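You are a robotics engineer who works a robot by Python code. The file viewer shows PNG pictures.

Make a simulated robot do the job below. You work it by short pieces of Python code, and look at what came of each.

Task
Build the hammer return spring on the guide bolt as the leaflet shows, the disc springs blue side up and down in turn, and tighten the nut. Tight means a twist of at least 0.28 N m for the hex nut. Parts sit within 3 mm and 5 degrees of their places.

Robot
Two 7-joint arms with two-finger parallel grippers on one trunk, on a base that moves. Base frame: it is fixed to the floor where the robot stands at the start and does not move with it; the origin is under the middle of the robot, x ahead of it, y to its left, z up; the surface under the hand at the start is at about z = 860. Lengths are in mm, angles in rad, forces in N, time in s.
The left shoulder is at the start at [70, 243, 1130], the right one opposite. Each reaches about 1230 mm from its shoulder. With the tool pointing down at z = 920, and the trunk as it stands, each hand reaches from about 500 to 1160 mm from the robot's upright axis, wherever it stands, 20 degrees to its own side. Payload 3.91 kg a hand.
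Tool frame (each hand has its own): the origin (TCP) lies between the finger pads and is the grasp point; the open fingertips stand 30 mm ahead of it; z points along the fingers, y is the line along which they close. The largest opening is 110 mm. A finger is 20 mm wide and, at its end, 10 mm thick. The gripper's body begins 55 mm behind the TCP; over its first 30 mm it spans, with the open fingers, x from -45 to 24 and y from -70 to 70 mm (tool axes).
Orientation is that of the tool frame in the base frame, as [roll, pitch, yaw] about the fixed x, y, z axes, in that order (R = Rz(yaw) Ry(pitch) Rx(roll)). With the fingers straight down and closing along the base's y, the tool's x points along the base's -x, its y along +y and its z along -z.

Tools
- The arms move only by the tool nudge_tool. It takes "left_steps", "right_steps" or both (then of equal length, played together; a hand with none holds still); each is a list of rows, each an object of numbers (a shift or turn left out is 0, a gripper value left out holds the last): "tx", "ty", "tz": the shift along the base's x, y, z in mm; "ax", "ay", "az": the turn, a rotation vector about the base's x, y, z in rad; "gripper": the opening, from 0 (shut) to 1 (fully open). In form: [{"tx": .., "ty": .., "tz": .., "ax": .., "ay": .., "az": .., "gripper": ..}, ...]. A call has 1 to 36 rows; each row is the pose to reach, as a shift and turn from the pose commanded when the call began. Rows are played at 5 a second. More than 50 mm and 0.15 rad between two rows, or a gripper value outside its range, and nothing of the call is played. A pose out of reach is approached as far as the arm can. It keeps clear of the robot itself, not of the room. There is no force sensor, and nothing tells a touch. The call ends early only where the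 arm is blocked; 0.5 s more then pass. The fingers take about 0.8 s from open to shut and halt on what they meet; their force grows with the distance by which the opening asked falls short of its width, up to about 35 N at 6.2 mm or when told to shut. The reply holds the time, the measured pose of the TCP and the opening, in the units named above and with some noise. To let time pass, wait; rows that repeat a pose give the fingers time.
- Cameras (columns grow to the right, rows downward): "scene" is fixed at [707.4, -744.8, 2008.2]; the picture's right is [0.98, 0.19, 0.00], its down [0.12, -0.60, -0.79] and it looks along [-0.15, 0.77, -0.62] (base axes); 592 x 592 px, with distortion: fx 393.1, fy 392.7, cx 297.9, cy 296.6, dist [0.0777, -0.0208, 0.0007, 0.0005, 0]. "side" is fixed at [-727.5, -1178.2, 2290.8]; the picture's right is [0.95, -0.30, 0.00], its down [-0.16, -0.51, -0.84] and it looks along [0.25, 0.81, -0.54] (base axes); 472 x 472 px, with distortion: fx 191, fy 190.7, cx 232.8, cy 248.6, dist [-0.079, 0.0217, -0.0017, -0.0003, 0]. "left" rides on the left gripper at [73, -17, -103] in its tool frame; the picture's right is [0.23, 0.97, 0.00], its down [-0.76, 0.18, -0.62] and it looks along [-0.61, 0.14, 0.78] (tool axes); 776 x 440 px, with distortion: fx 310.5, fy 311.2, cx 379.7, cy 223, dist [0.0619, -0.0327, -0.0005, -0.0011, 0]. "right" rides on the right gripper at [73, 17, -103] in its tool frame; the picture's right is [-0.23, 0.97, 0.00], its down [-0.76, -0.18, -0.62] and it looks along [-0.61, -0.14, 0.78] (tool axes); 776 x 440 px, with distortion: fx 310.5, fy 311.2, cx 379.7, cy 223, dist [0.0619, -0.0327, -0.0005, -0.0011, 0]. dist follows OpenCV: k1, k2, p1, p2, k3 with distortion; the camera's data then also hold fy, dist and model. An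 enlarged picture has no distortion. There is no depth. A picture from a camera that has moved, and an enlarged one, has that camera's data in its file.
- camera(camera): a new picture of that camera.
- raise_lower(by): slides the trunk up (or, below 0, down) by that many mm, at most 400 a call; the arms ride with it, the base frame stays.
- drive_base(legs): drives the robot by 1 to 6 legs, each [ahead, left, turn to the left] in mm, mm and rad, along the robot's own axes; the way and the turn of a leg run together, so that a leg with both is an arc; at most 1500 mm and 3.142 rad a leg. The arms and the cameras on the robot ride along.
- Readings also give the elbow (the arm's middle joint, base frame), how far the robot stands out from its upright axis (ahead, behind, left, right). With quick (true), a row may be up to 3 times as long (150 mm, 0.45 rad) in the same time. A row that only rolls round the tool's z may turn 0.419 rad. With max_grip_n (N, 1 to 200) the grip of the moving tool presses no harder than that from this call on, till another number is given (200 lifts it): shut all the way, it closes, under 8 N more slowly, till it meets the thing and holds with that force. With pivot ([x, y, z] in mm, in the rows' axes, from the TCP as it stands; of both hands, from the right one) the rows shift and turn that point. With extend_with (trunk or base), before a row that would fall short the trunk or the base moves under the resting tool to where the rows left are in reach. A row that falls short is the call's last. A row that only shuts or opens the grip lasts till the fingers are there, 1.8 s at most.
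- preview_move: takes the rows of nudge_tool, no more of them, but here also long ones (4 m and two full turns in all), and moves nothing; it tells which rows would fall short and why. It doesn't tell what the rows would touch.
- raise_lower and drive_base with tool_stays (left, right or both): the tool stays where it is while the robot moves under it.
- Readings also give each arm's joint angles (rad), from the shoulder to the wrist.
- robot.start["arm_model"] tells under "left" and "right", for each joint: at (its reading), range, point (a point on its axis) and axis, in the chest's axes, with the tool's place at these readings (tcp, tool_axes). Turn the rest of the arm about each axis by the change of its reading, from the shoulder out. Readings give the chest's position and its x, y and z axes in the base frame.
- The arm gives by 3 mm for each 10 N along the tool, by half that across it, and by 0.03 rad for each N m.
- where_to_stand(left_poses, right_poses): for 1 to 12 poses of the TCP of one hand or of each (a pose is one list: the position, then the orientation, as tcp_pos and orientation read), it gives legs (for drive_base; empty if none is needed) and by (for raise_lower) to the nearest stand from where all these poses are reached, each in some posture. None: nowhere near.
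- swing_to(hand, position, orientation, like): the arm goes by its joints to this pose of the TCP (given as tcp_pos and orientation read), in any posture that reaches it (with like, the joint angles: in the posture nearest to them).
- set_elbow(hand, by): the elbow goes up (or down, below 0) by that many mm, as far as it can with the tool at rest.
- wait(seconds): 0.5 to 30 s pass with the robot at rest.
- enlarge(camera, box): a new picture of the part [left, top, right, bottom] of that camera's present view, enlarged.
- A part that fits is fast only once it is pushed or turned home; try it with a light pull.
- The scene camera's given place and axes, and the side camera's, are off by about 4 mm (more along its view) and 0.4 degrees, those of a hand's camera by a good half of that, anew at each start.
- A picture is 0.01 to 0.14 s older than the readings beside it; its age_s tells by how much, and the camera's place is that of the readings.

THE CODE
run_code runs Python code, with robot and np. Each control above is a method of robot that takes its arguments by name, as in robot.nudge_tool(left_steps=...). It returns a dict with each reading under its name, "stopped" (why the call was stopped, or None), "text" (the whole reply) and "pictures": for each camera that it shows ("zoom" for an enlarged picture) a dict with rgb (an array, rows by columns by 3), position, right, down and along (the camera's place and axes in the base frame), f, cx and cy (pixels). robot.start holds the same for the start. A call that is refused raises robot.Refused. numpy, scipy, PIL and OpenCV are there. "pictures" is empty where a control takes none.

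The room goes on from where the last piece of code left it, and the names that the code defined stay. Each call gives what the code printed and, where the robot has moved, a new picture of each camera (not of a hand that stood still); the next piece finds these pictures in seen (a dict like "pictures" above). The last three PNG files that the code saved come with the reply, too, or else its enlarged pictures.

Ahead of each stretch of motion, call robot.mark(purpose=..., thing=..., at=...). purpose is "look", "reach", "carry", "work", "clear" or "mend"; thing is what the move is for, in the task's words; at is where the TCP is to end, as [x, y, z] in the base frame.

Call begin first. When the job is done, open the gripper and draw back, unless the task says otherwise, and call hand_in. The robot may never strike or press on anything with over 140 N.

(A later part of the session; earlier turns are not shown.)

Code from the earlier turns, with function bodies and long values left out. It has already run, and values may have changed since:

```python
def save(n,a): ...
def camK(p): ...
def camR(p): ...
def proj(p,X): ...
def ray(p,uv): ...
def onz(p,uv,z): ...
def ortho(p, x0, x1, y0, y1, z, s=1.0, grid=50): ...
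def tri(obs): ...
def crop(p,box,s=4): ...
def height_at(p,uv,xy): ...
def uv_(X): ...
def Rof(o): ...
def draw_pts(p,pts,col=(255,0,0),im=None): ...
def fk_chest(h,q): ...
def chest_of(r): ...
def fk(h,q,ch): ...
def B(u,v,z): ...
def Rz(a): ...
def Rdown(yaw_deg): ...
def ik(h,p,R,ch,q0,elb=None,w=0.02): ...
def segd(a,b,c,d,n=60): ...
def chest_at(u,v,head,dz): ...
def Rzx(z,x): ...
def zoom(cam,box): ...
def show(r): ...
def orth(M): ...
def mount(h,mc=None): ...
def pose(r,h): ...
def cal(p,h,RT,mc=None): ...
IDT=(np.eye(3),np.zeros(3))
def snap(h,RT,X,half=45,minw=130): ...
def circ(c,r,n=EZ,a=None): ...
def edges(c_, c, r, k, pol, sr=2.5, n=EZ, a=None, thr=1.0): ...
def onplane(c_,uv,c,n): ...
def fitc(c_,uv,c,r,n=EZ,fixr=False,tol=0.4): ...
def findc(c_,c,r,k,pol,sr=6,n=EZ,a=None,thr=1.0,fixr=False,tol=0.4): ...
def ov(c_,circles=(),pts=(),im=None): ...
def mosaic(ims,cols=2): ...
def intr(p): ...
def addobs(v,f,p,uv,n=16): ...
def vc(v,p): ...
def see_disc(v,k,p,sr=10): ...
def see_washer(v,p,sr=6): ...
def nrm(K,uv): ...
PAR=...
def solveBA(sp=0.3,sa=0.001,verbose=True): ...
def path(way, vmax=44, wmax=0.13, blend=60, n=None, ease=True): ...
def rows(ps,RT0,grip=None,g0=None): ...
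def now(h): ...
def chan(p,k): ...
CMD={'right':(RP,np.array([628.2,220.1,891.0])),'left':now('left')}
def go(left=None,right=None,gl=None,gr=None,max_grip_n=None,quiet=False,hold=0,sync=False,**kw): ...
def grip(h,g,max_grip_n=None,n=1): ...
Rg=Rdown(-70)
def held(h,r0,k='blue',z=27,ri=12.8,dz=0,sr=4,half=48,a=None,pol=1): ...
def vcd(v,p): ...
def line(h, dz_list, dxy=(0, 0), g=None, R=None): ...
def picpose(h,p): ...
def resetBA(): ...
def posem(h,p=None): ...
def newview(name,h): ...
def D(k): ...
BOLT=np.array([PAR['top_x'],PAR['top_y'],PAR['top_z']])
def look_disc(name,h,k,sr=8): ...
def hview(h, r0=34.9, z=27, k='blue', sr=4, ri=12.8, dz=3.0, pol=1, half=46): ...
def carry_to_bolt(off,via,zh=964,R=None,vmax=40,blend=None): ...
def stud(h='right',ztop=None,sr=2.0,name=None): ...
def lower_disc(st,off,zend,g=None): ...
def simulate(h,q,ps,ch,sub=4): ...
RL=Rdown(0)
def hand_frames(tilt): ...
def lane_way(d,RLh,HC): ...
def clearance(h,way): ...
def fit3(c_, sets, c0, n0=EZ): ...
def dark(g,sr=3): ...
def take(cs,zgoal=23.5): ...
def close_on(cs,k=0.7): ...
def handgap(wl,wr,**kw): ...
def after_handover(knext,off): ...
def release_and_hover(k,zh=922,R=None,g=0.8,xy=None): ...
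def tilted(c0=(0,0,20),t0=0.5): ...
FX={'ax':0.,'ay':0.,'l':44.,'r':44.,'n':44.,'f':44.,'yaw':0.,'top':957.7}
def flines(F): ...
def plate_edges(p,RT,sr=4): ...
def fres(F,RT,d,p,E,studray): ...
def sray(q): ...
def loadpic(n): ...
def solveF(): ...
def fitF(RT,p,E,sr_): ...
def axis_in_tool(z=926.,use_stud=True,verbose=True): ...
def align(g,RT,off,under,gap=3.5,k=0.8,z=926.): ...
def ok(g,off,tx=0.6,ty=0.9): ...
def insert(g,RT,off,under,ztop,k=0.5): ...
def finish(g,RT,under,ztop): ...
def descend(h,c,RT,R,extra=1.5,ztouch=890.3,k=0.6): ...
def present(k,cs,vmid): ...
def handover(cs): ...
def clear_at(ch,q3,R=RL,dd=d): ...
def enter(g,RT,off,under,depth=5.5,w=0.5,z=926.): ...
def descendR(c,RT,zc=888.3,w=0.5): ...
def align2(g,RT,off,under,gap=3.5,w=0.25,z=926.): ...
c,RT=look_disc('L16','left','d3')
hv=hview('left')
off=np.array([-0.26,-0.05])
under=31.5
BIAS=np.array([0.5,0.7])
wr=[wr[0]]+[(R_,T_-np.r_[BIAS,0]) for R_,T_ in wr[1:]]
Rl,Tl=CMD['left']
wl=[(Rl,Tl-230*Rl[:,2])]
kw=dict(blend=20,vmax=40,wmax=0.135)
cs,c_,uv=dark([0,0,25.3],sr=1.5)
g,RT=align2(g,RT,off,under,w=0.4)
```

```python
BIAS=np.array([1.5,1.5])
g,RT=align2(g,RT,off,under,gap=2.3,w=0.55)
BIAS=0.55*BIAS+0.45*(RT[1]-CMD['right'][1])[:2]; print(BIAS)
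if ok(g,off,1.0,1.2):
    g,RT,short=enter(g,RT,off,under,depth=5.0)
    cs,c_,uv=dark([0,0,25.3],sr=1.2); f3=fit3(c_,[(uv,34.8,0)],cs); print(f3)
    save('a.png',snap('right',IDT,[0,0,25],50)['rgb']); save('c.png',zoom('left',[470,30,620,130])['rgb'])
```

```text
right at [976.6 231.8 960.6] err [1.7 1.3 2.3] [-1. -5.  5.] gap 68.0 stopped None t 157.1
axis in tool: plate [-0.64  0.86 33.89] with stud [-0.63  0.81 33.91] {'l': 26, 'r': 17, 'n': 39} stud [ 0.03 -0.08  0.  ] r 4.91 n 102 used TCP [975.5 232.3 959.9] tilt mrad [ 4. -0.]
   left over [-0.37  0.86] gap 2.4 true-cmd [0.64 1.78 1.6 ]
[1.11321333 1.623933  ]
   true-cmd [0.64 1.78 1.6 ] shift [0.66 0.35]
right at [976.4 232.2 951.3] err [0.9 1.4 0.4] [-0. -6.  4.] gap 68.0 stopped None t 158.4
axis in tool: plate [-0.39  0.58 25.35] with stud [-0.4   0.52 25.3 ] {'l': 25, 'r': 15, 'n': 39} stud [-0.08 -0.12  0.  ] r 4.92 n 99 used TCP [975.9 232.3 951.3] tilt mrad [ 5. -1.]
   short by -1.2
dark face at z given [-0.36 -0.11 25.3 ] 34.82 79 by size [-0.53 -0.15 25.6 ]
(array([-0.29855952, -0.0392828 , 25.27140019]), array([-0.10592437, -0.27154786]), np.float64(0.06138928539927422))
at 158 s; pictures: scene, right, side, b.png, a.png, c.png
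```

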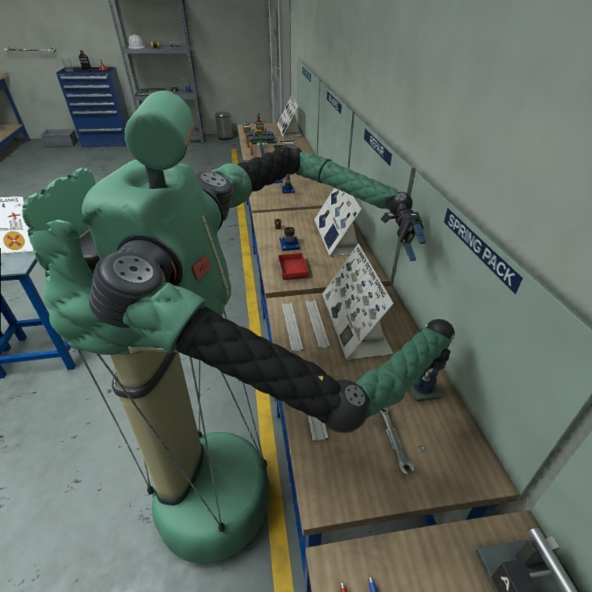

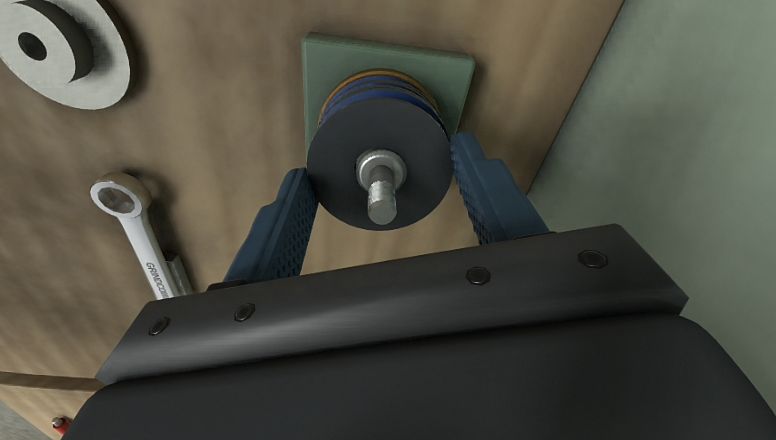

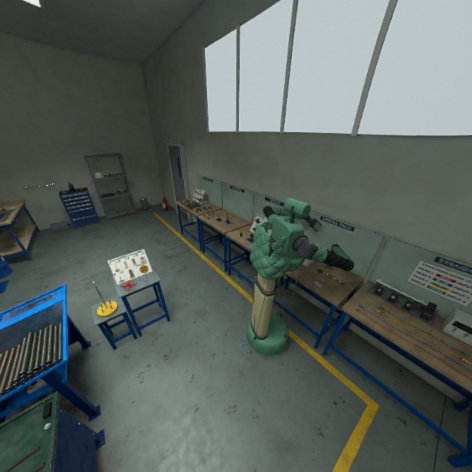

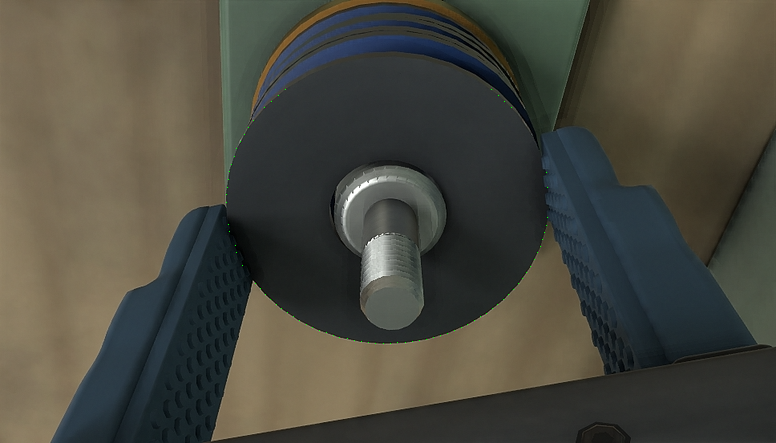

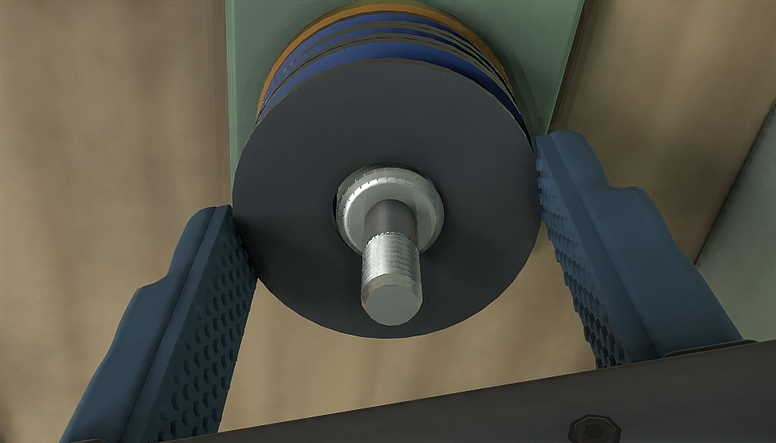

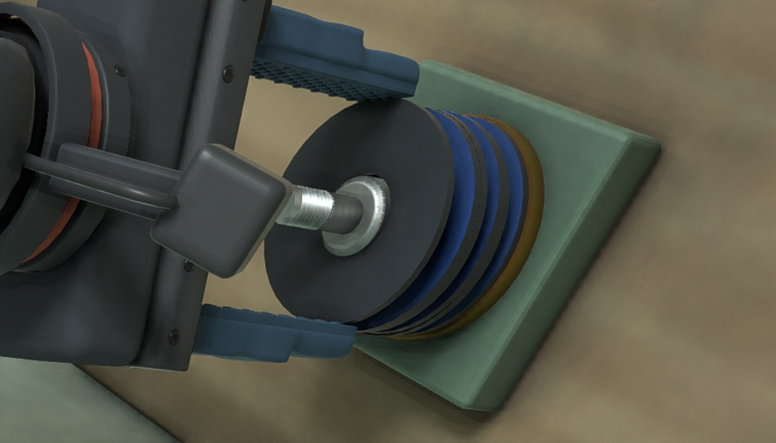

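```python
CAP=np.array([PAR['cap_x'],PAR['cap_y'],PAR['cap_z']]); print(CAP)
R0,T=CMD['right']; BIAS=np.array([0.9,1.5])
robot.mark(purpose='clear',thing='disc spring',at=[float(T[0]),float(T[1]),1010])
grip('right',0.8)
robot.mark(purpose='reach',thing='pressure cap',at=[float(CAP[0]),float(CAP[1]),901])
t=CAP[:2]-BIAS
r=go(right=[(R0,[T[0],T[1],1018]),(Rg,[t[0],t[1],1005]),(Rg,[t[0],t[1],932])],blend=[22,45],vmax=38,hold=1,gr=lambda i,n,p_:0.8 if i<3 else 0.55)
RT=newview('R17','right'); p=snap('right',RT,CAP-[0,0,8],50); c_=cal(p,'right',RT); V17={'cap':p}
c,rr,uv=findc(c_,CAP,6.5,'lum',-1,sr=3,tol=0.15); print('hole',c.round(2),round(rr,2),len(uv),'in tool',(RT[0].T@(c-RT[1])).round(2))
save('a.png',ov(c_,[(c,19.5),([c[0],c[1],868],37)],[uv]))
save('b.png',zoom('left',[490,30,620,130])['rgb'])
```

```text
[804.77395892 196.3441329  882.09235267]
right grip at [975.7 230.5 951.5] err [ 0.2 -0.3  0.6] [-0. -6.  4.] gap 88.2 stopped None t 158.9
right rows 10 at [805.  196.2 931.7] err [ 1.1  1.4 -0.3] [-0. -6.  4.] gap 60.1 stopped None
   q [1.018, 0.309, -1.56, 1.63, -2.121, 1.443, -0.92] elbow [656.3, -284.9, 1208.7] chest z 1484.2 t 161.7
hole [804.82 197.09 882.09] 6.42 120 in tool [3.000e-02 7.600e-01 4.972e+01]
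at 162 s; pictures: scene, right, side, a.png, b.png
```

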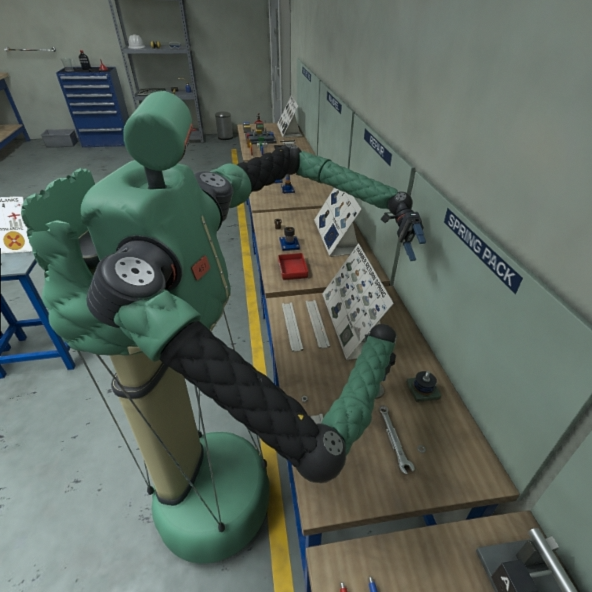

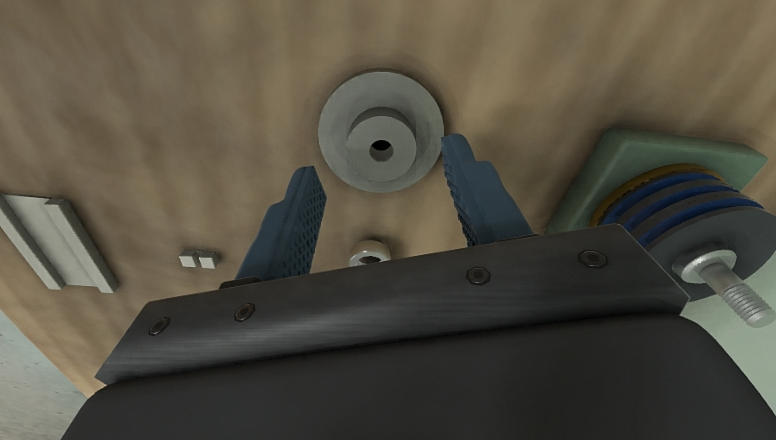

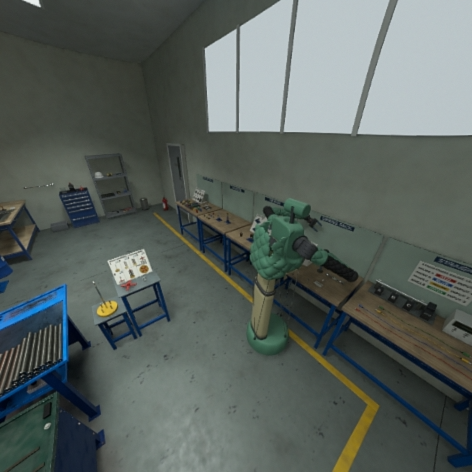

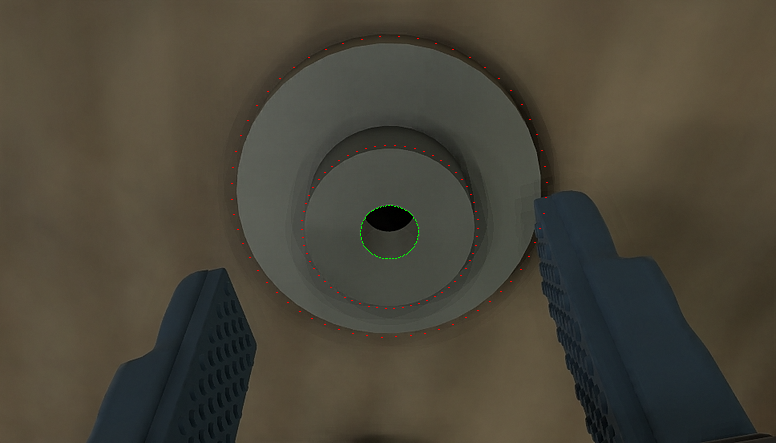

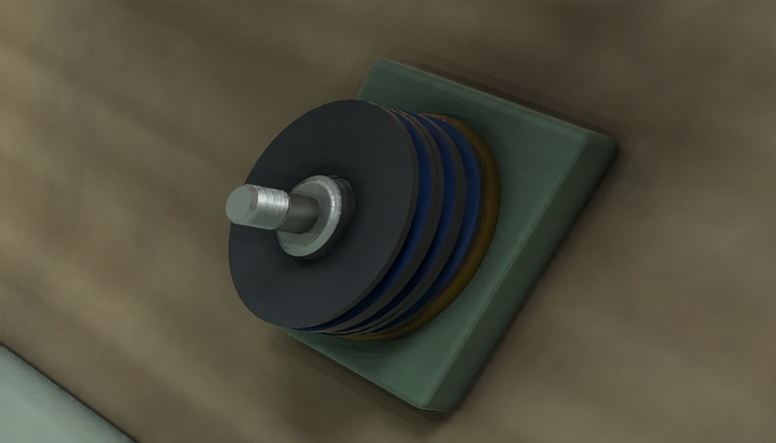

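```python
ps=zoom('right',[576,120,776,345]); c_s=cal(ps,'right',RT)
save('c.png',ov(c_s,[([*BOLT[:2],957.6],4.88),([*BOLT[:2],926],10.4),([*BOLT[:2],923],35),([*BOLT[:2],886],35.8)]))
r=descendR(c,RT,zc=901.0)
def capview():
    zt=posem('right')[1][2]-882.0 if posem('right')[1][2]<910 else CZ
    p=snap('right',IDT,[0,0,zt+6],46); c_=cal(p,'right',IDT)
    c,rr,uv=findc(c_,[0,0,zt],6.45,'lum',0,sr=2.5,tol=0.1); c2,rr2,uv2=findc(c_,c,19,'lum',0,sr=1.0,tol=0.12,thr=0.4)
    print('cap hole',c.round(2),round(rr,2),len(uv),'boss',c2.round(2),round(rr2,2),len(uv2)); save('a.png',ov(c_,[],[uv,uv2])); return c,rr,c2,rr2,len(uv)
cv_=capview()
if cv_[4]>80 and abs(cv_[0][0])<3 and abs(cv_[0][1])<4:
    r=grip('right',0.0); cv_=capview()
```

```text
right at [805.1 196.6 900.8] err [ 0.8  1.1 -0.2] [-1. -5.  4.] gap 60.1 stopped None t 163.1
cap hole [-1.02 -1.4  19.09] 6.45 120 boss [-0.98 -1.39 19.09] 18.91 100
right grip at [806.3 196.7 901.3] err [2.  1.2 0.3] [-3. -3.  4.] gap 37.3 stopped None t 164.4
cap hole [-0.39 -0.06 19.36] 6.43 120 boss [-0.35 -0.05 19.36] 18.86 90
at 164 s; pictures: scene, right, side, c.png, a.png
```

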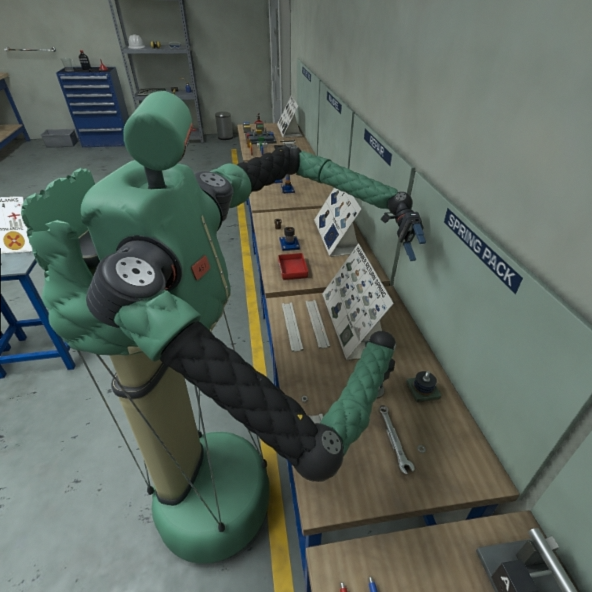

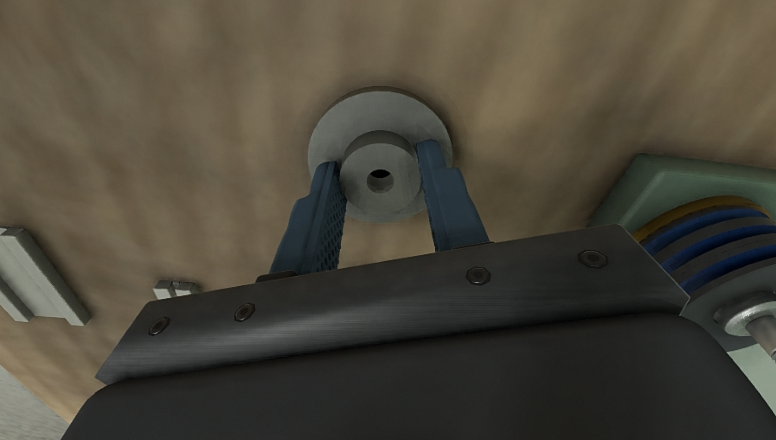

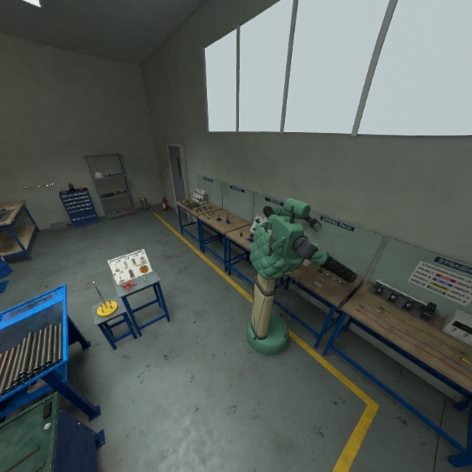

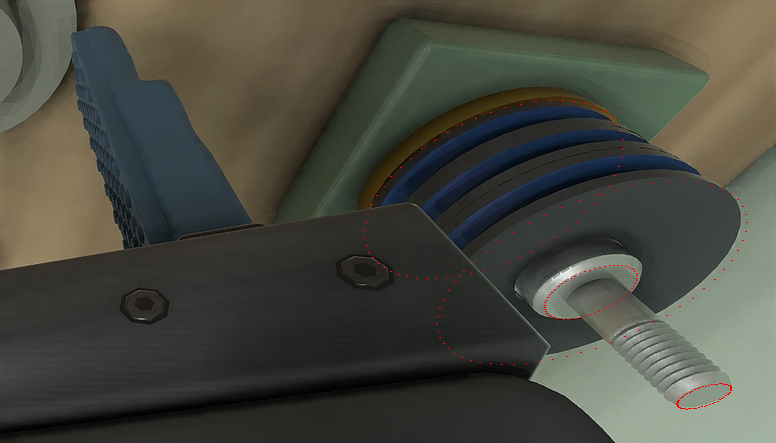

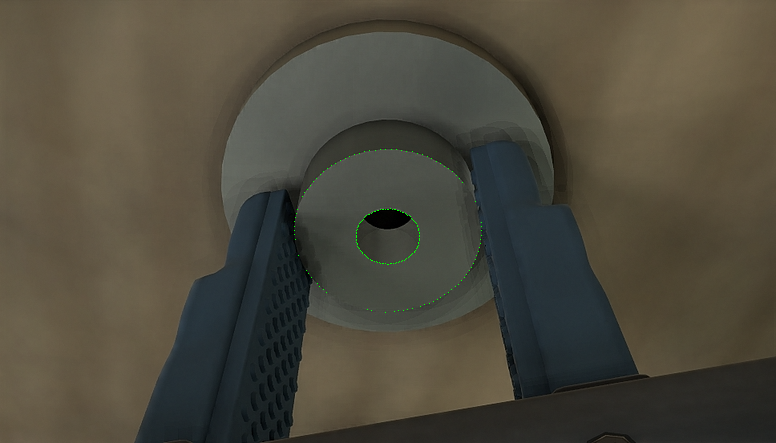

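```python
CZ=19.3; off=np.array([-0.37,-0.05]); under=32.3; ZT=FX['top']; BIAS=np.array([1.0,1.3])
robot.mark(purpose='carry',thing='pressure cap',at=[float(BOLT[0]),float(BOLT[1]),962])
T=CMD['right'][1]; t=BOLT-Rg@np.r_[off,0]-np.r_[BIAS,0]
r=go(right=[(Rg,[T[0],T[1],1030]),(Rg,[t[0],t[1],1030]),(Rg,[t[0],t[1],1008])],blend=[55,14],vmax=34,hold=1)
cv_=capview(); g,RT=axis_in_tool(ZT,use_stud=False); print('true-cmd',(RT[1]-CMD['right'][1]).round(2))
_ait=axis_in_tool
```

```text
right rows 11 at [ 977.   230.7 1007.7] err [ 1.5 -0.6 -0.3] [-5. -2.  2.] gap 37.3 stopped None
   q [1.162, 0.145, -1.478, 1.23, -1.972, 1.461, -1.185] elbow [704.8, -196.0, 1275.0] chest z 1483.5 t 167.2
cap hole [-0.32 -0.05 19.3 ] 6.44 118 boss [-0.31 -0.05 19.3 ] 18.86 81
axis in tool: plate [ 0.26  0.29 49.13] with stud [ 0.26  0.29 49.13] {'l': 25, 'r': 20, 'n': 39}  TCP [ 976.5  232.1 1006.8] tilt mrad [ 1. -4.]
true-cmd [ 1.08  0.77 -1.25]
at 167 s; pictures: scene, right, side, a.png
```

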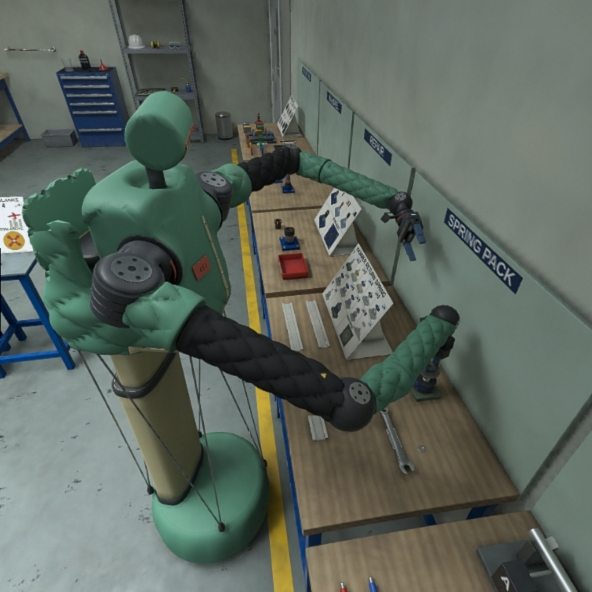

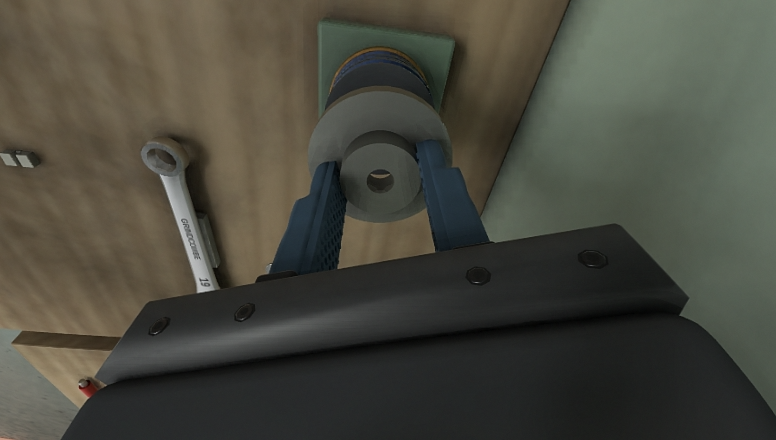

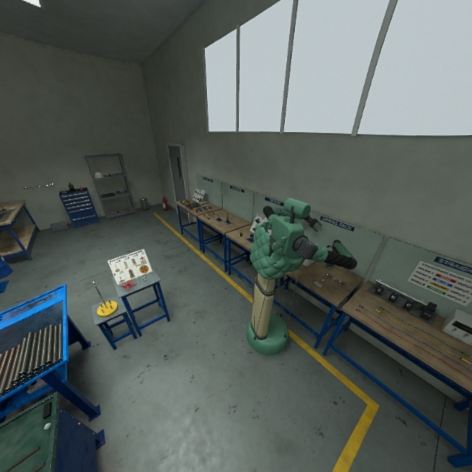

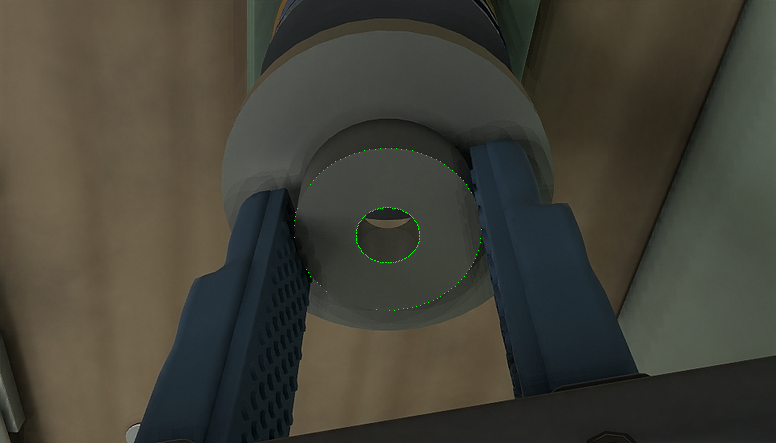

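```python
d=(RT[0]@np.r_[g[:2]-off,0])[:2]*0.6
r=line('right',[-4,-11,-15,-18,-21,-23.5],dxy=d)
g,RT=axis_in_tool(ZT,use_stud=False); print('true-cmd',(RT[1]-CMD['right'][1]).round(2))
if g[2]<28.5:
    dz=921.0+41.5-RT[1][2]
    r=line('right',[-5,-11,dz+5.5,dz+2,dz-0.3])
    g,RT=axis_in_tool(ZT); print('true-cmd',(RT[1]-CMD['right'][1]).round(2))
cv_=capview(); save('c.png',zoom('left',[490,30,620,130])['rgb'])
```

```text
right at [976.2 233.1 985. ] err [0.8 1.4 0.5] [-5. -2.  2.] gap 37.3 stopped None t 168.6
axis in tool: plate [-0.99  0.3  26.74] with stud [-0.99  0.3  26.74] {'l': 23, 'r': 18, 'n': 39}  TCP [975.8 233.  984.4] tilt mrad [ 1. -4.]
true-cmd [ 0.4   1.23 -0.14]
right at [975.8 233.4 963.6] err [0.4 1.7 1.3] [-5. -2.  2.] gap 37.3 stopped None t 169.9
axis in tool: plate [-0.66  0.15  5.63] with stud [-0.65  0.08  5.64] {'l': 23, 'r': 19, 'n': 39} stud [ 0.02 -0.08  0.  ] r 4.91 n 104 used TCP [976.2 232.8 963.3] tilt mrad [ 1. -4.]
true-cmd [0.8  1.02 0.92]
cap hole [ 0.51  0.48 19.3 ] 5.55 48 boss [-0.3  -0.06 19.3 ] 18.9 84
at 170 s; pictures: scene, right, side, b.png, a.png, c.png
```

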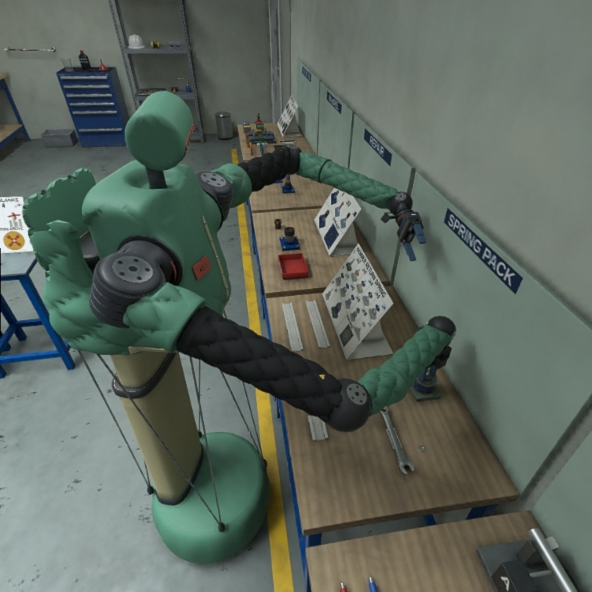

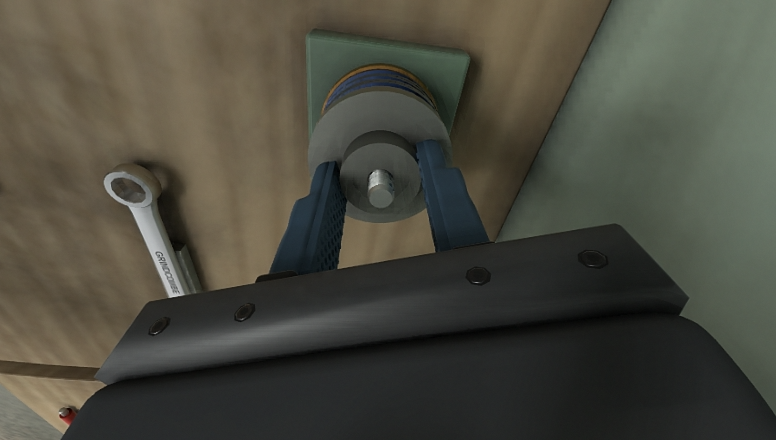

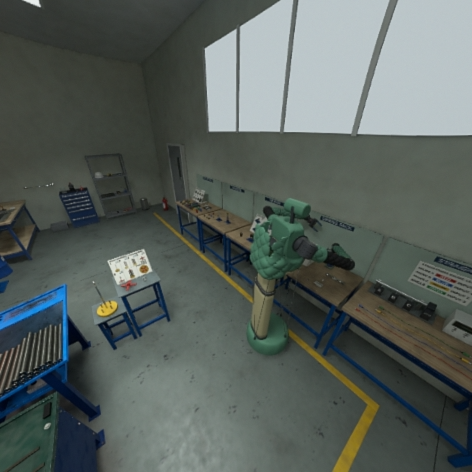

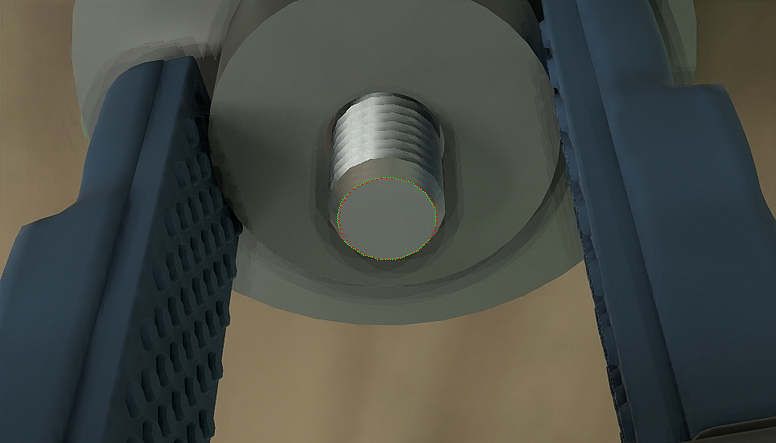

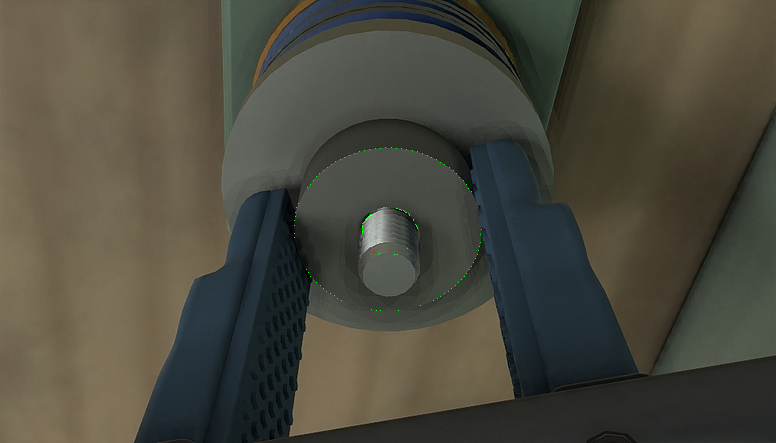

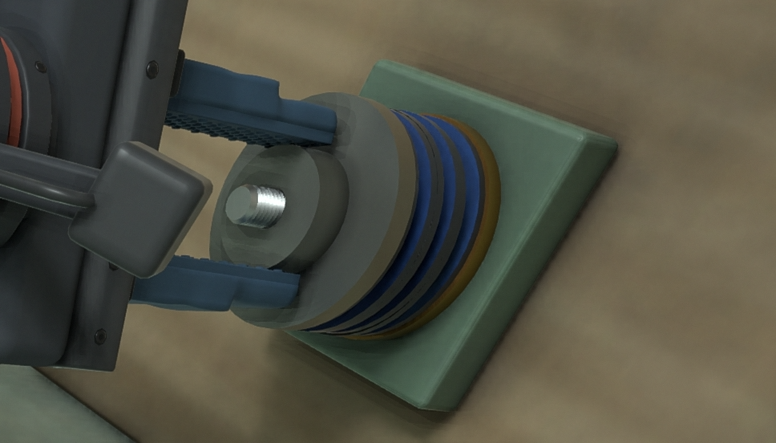

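```python
W=np.array([PAR['washer_x'],PAR['washer_y'],PAR['zt']+2.0]); print(W)
R0,T=CMD['right']
robot.mark(purpose='clear',thing='pressure cap',at=[float(T[0]),float(T[1]),1005])
grip('right',0.5)
RT=posem('right'); g,RTc=axis_in_tool(ZT); p=snap('right',IDT,[0,0,25],46); c_=cal(p,'right',IDT)
c2,rr2,uv2=findc(c_,[-0.4,0,19.3],18.9,'lum',0,sr=1.5,tol=0.12,thr=0.4); o=np.array(c_['position']); cb_=o+(c2-o)*18.9/rr2; print('boss',c2.round(2),rr2,len(uv2),'cap top z',RTc[1][2]-cb_[2])
robot.mark(purpose='reach',thing='washer',at=[float(W[0]),float(W[1]),890])
t=W[:2]-BIAS
r=go(right=[(R0,[T[0],T[1],1010]),(Rg,[t[0],t[1],985]),(Rg,[t[0],t[1],915])],blend=[20,45],vmax=38,hold=1,gr=lambda i,n,p_:0.5 if i<3 else 0.38)
RT=newview('R18','right'); p=snap('right',RT,W,22); c_=cal(p,'right',RT)
c,rr,uv=findc(c_,W,11.8,'lum',0,sr=4,tol=0.15); c2,rr2,uv2=findc(c_,c,6.4,'lum',0,sr=1.2,tol=0.12); print(c.round(2),round(rr,2),len(uv),c2.round(2),round(rr2,2),len(uv2),'in tool',(RT[0].T@(c-RT[1])).round(2))
save('a.png',ov(c_,[],[uv,uv2])); save('c.png',zoom('left',[490,30,620,130])['rgb'])
```

```text
[ 9.58031335e+02 -3.67719182e-01  8.61466926e+02]
right grip at [976.5 233.2 963.6] err [1.1 1.5 1.3] [-6. -0.  2.] gap 55.4 stopped None t 170.6
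axis in tool: plate [-1.13 -0.29  5.62] with stud [-1.21 -0.26  5.5 ] {'l': 24, 'r': 15, 'n': 39} stud [-0.19  0.01  0.  ] r 4.92 n 102 used TCP [976.1 233.4 963.1] tilt mrad [ 0. -5.]
boss [-0.97 -0.05 19.3 ] 18.864097545232095 101 cap top z 943.5805385186716
right rows 11 at [9.587e+02 1.000e-01 9.143e+02] err [ 1.7  1.8 -0.7] [ 1. -3.  4.] gap 42.1 stopped None
   q [1.058, 0.487, -1.497, 1.401, -2.002, 1.325, -1.325] elbow [641.9, -374.8, 1242.3] chest z 1484.7 t 173.5
[ 9.5853e+02 -2.8000e-01  8.6147e+02] 11.89 120 [ 9.5848e+02 -2.0000e-01  8.6147e+02] 6.39 119 in tool [-0.41 -0.22 52.67]
at 173 s; pictures: scene, right, side, b.png, a.png, c.png
```

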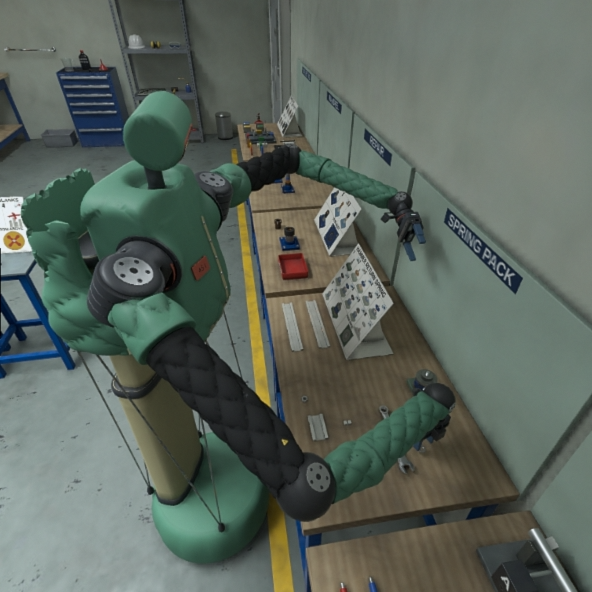

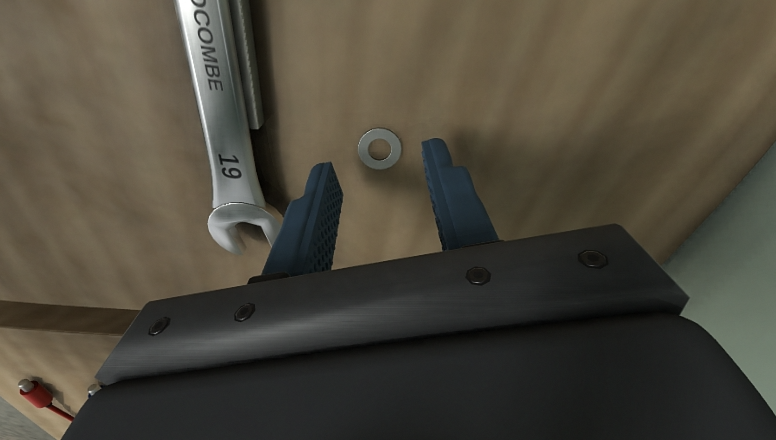

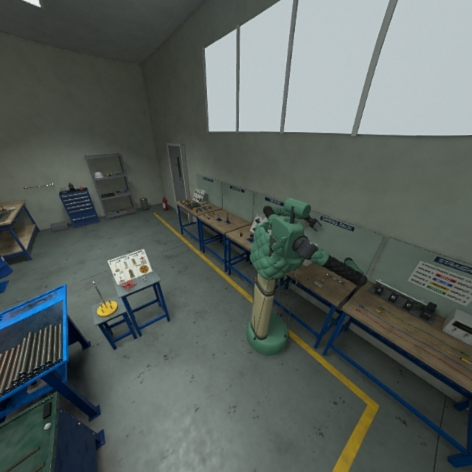

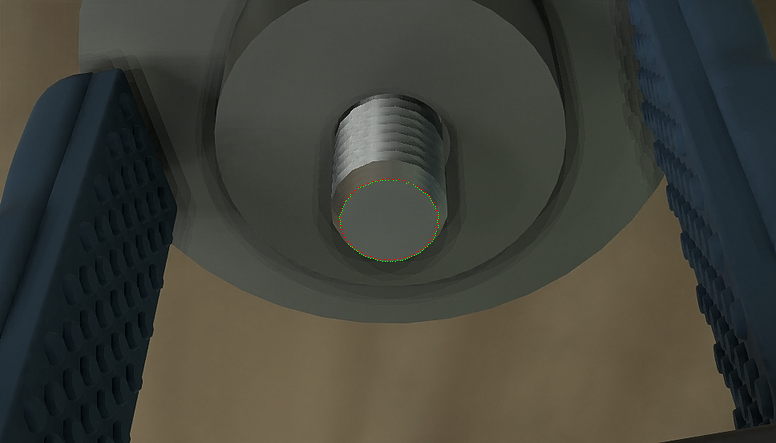

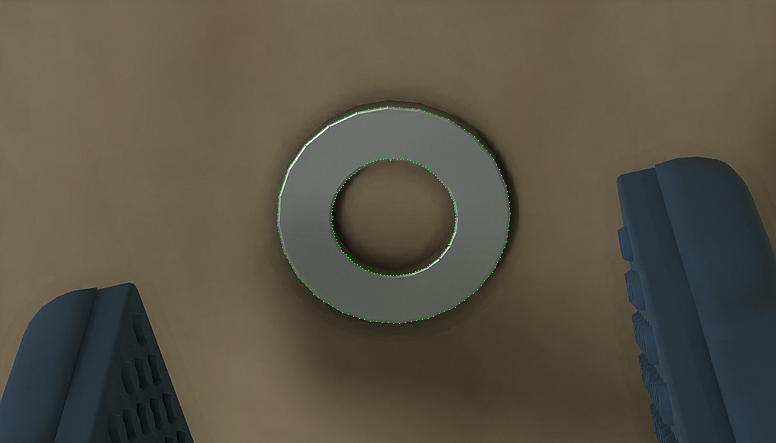

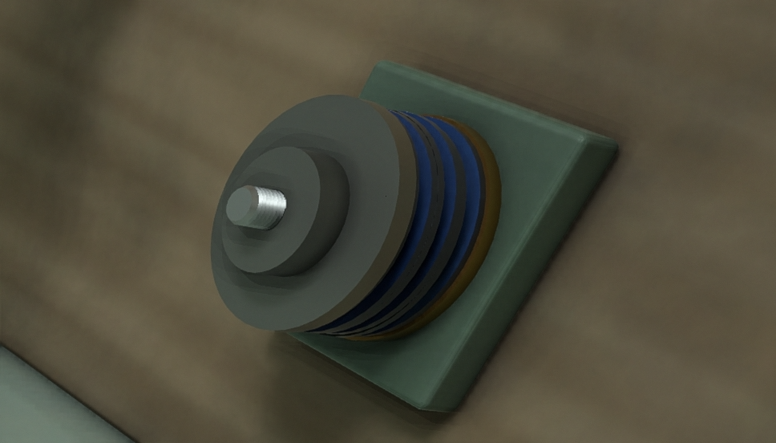

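```python
r=descendR(c,RT,zc=887.6)
def wview(z=27.8):
    p=snap('right',IDT,[0,0,z],22); c_=cal(p,'right',IDT)
    c,rr,uv=findc(c_,[0,0,z],11.85,'lum',0,sr=3,tol=0.15); c2,rr2,uv2=findc(c_,c,6.4,'lum',0,sr=1.0,tol=0.1)
    print('washer outer',c.round(2),round(rr,2),len(uv),'hole',c2.round(2),round(rr2,2),len(uv2)); save('a.png',ov(c_,[],[uv,uv2])); return c,rr,c2,rr2,len(uv),p
wv=wview(); print(posem('right')[1])
if wv[4]>80 and abs(wv[0][0])<2.5 and abs(wv[0][1])<4 and posem('right')[1][2]<890.8:
    r=grip('right',0.0); wv=wview(); print(posem('right')[1])
```

```text
right at [ 9.579e+02 -3.000e-01  8.894e+02] err [0.5 1.5 1.8] [-0. -1.  4.] gap 42.1 stopped None t 174.6
washer outer [-0.26  0.22 27.8 ] 11.81 120 hole [-0.23  0.23 27.8 ] 6.3 114
[ 9.58509111e+02 -1.32243372e-02  8.89997146e+02]
right grip at [958.4   0.  889.4] err [1.  1.8 1.8] [ 0. -0.  4.] gap 21.2 stopped None t 175.4
washer outer [-6.20e-01  1.00e-02  2.78e+01] 11.85 82 hole [-0.6   0.07 27.8 ] 6.31 120
[9.57716306e+02 8.46005724e-02 8.89832512e+02]
at 175 s; pictures: scene, right, side, a.png
```

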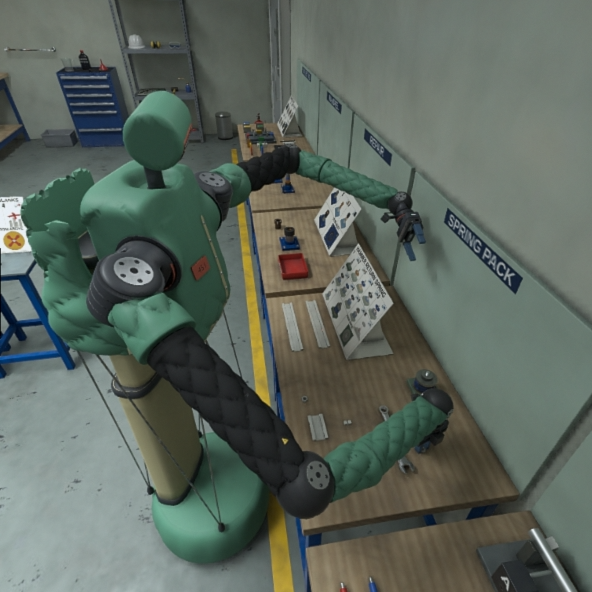

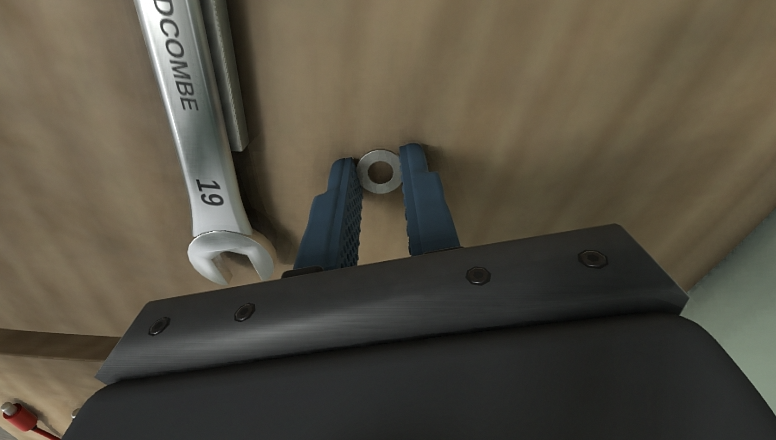

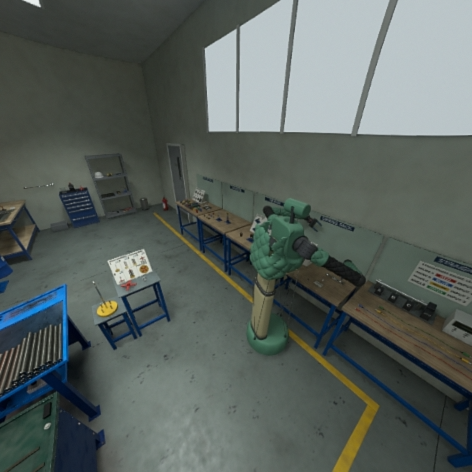

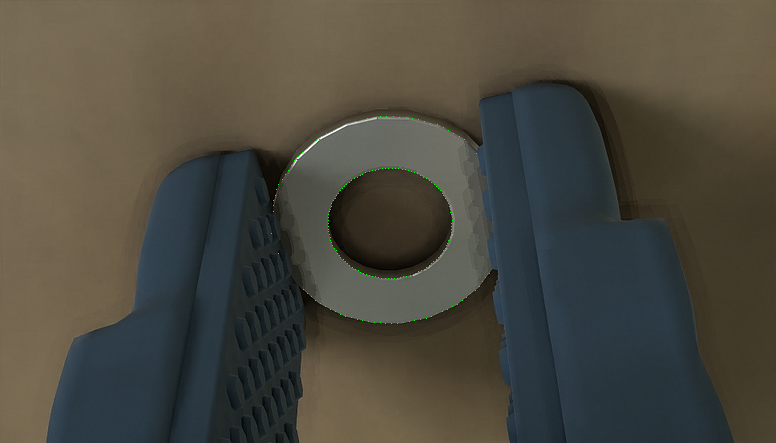

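```python
off=np.array([-0.6,0.05]); under=30.0
robot.mark(purpose='carry',thing='washer',at=[float(BOLT[0]),float(BOLT[1]),974])
T=CMD['right'][1]; t=BOLT-Rg@np.r_[off,0]-np.r_[BIAS,0]
r=go(right=[(Rg,[T[0],T[1],1018]),(Rg,[t[0],t[1],1018]),(Rg,[t[0],t[1],999])],blend=[65,12],vmax=36,hold=1)
wv=wview(); g,RT=axis_in_tool(ZT,use_stud=False); print('true-cmd',(RT[1]-CMD['right'][1]).round(2))
if r['right_finger_gap']>19 and wv[4]>60:
    off=wv[2][:2]
    def axis_in_tool(z=926.,use_stud=False,verbose=True): return _ait(z,use_stud,verbose)
    g,RT=align2(g,RT,off,under,gap=2.8,w=0.35,z=ZT); wv=wview()
    c_=cal(wv[5],'right',IDT); save('b.png',ov(c_,[(g,4.88)]))
```

```text
right rows 12 at [977.  234.2 999.5] err [1.8 2.8 0.5] [0. 1. 4.] gap 21.2 stopped None
   q [1.152, 0.14, -1.473, 1.222, -1.979, 1.456, -1.189] elbow [700.9, -193.4, 1266.2] chest z 1482.5 t 178.2
washer outer [-6.50e-01 -1.00e-02  2.78e+01] 11.83 65 hole [-0.11  0.06 27.8 ] 5.88 71
axis in tool: plate [-1.75 -0.4  41.11] with stud [-1.75 -0.4  41.11] {'l': 29, 'r': 15, 'n': 39}  TCP [975.9 233.9 998.7] tilt mrad [-2.  1.]
true-cmd [ 0.67  2.45 -0.26]
right at [977.4 233.6 991.2] err [1.7 3.  0.5] [0. 1. 4.] gap 21.2 stopped None t 179.3
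axis in tool: plate [-0.6  -0.72 33.06] with stud [-0.6  -0.72 33.06] {'l': 27, 'r': 15, 'n': 39}  TCP [976.9 233.2 990.7] tilt mrad [-1. -0.]
   left over [-0.49 -0.77] gap 3.1 true-cmd [ 1.13  2.61 -0.01]
washer outer [-6.00e-01  2.00e-02  2.78e+01] 11.79 67 hole [-0.6   0.07 27.8 ] 6.32 104
at 179 s; pictures: scene, right, side, a.png, b.png
```

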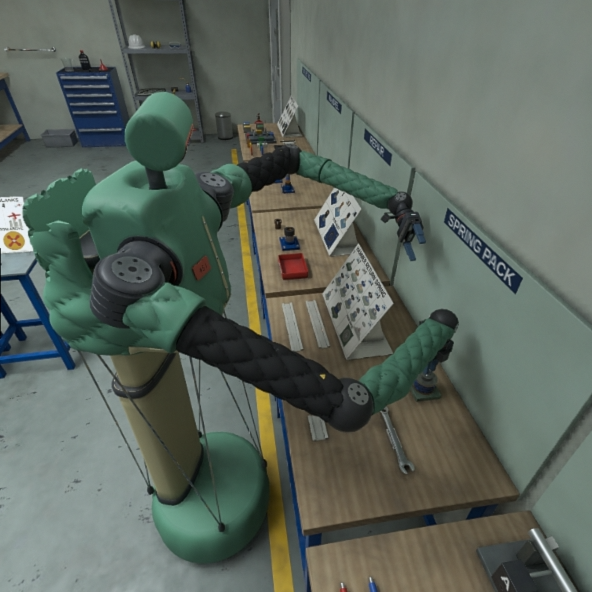

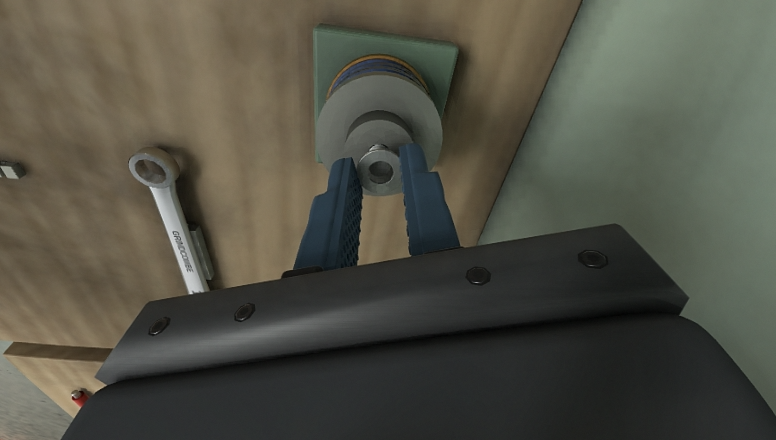

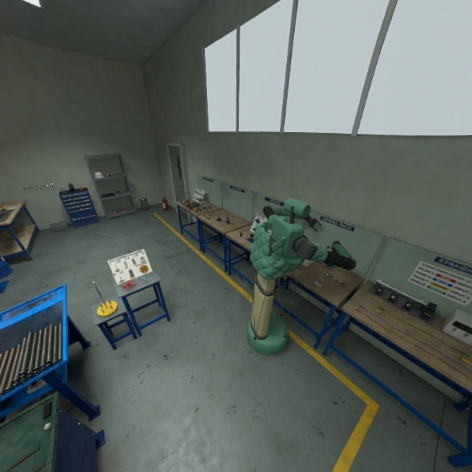

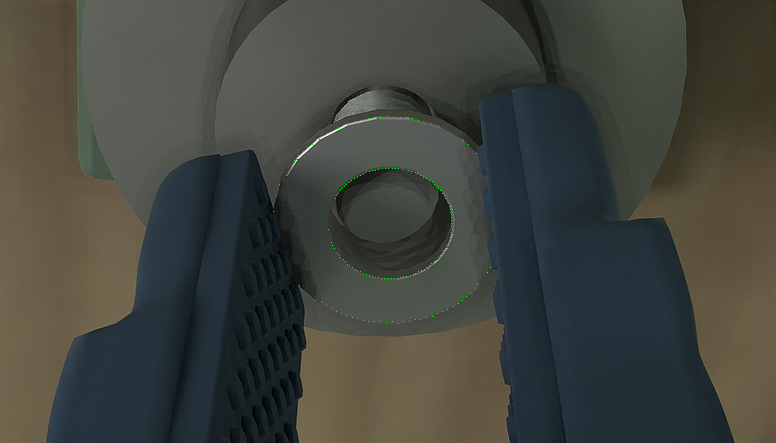

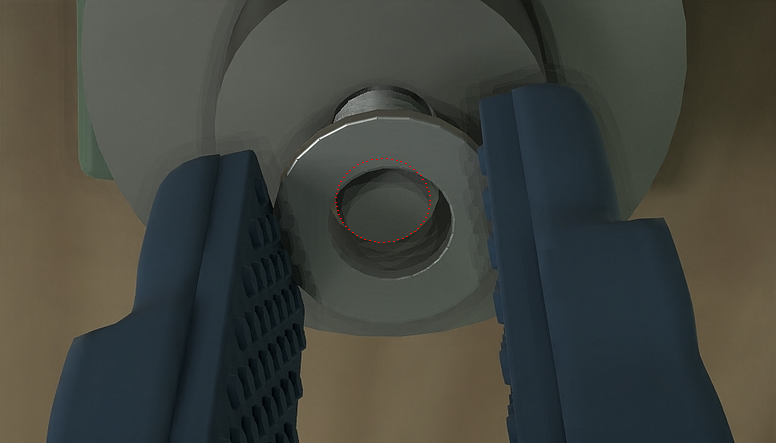

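```python
off=np.array([-0.6,0.05]); BIAS=np.array([1.0,2.1])
g,RT,short=enter(g,RT,off,under,depth=4.5,w=0.5,z=ZT); wv=wview()
if short<1.8:
    dz=943.8+30-RT[1][2]
    r=line('right',[dz*0.45,dz*0.9,dz]); g,RT=_ait(ZT); wv=wview()
save('c.png',zoom('left',[490,30,620,130])['rgb'])
```

```text
true-cmd [ 1.13  2.61 -0.01] shift [-0.52 -0.24]
right at [976.5 232.2 984.6] err [1.3 1.8 1.5] [0. 1. 4.] gap 21.2 stopped None t 180.6
axis in tool: plate [-0.5  -0.11 25.53] with stud [-0.5  -0.11 25.53] {'l': 23, 'r': 17, 'n': 39}  TCP [976.4 232.8 983.2] tilt mrad [-0. -0.]
   short by 0.0
washer outer [-0.61 -0.03 27.8 ] 11.82 69 hole [-0.61  0.19 27.8 ] 6.23 76
right at [975.3 232.5 974.3] err [0.1 2.1 0.5] [0. 1. 4.] gap 21.2 stopped None t 181.3
axis in tool: plate [-0.6   0.16 16.4 ] with stud [-0.61  0.15 16.36] {'l': 22, 'r': 18, 'n': 39} stud [-0.05 -0.01  0.  ] r 4.92 n 115 used TCP [976.2 232.7 974. ] tilt mrad [-1. -1.]
washer outer [-0.53 -0.03 27.8 ] 11.79 71 hole [-0.51  0.2  27.8 ] 6.21 36
at 181 s; pictures: scene, right, side, b.png, a.png, c.png
```

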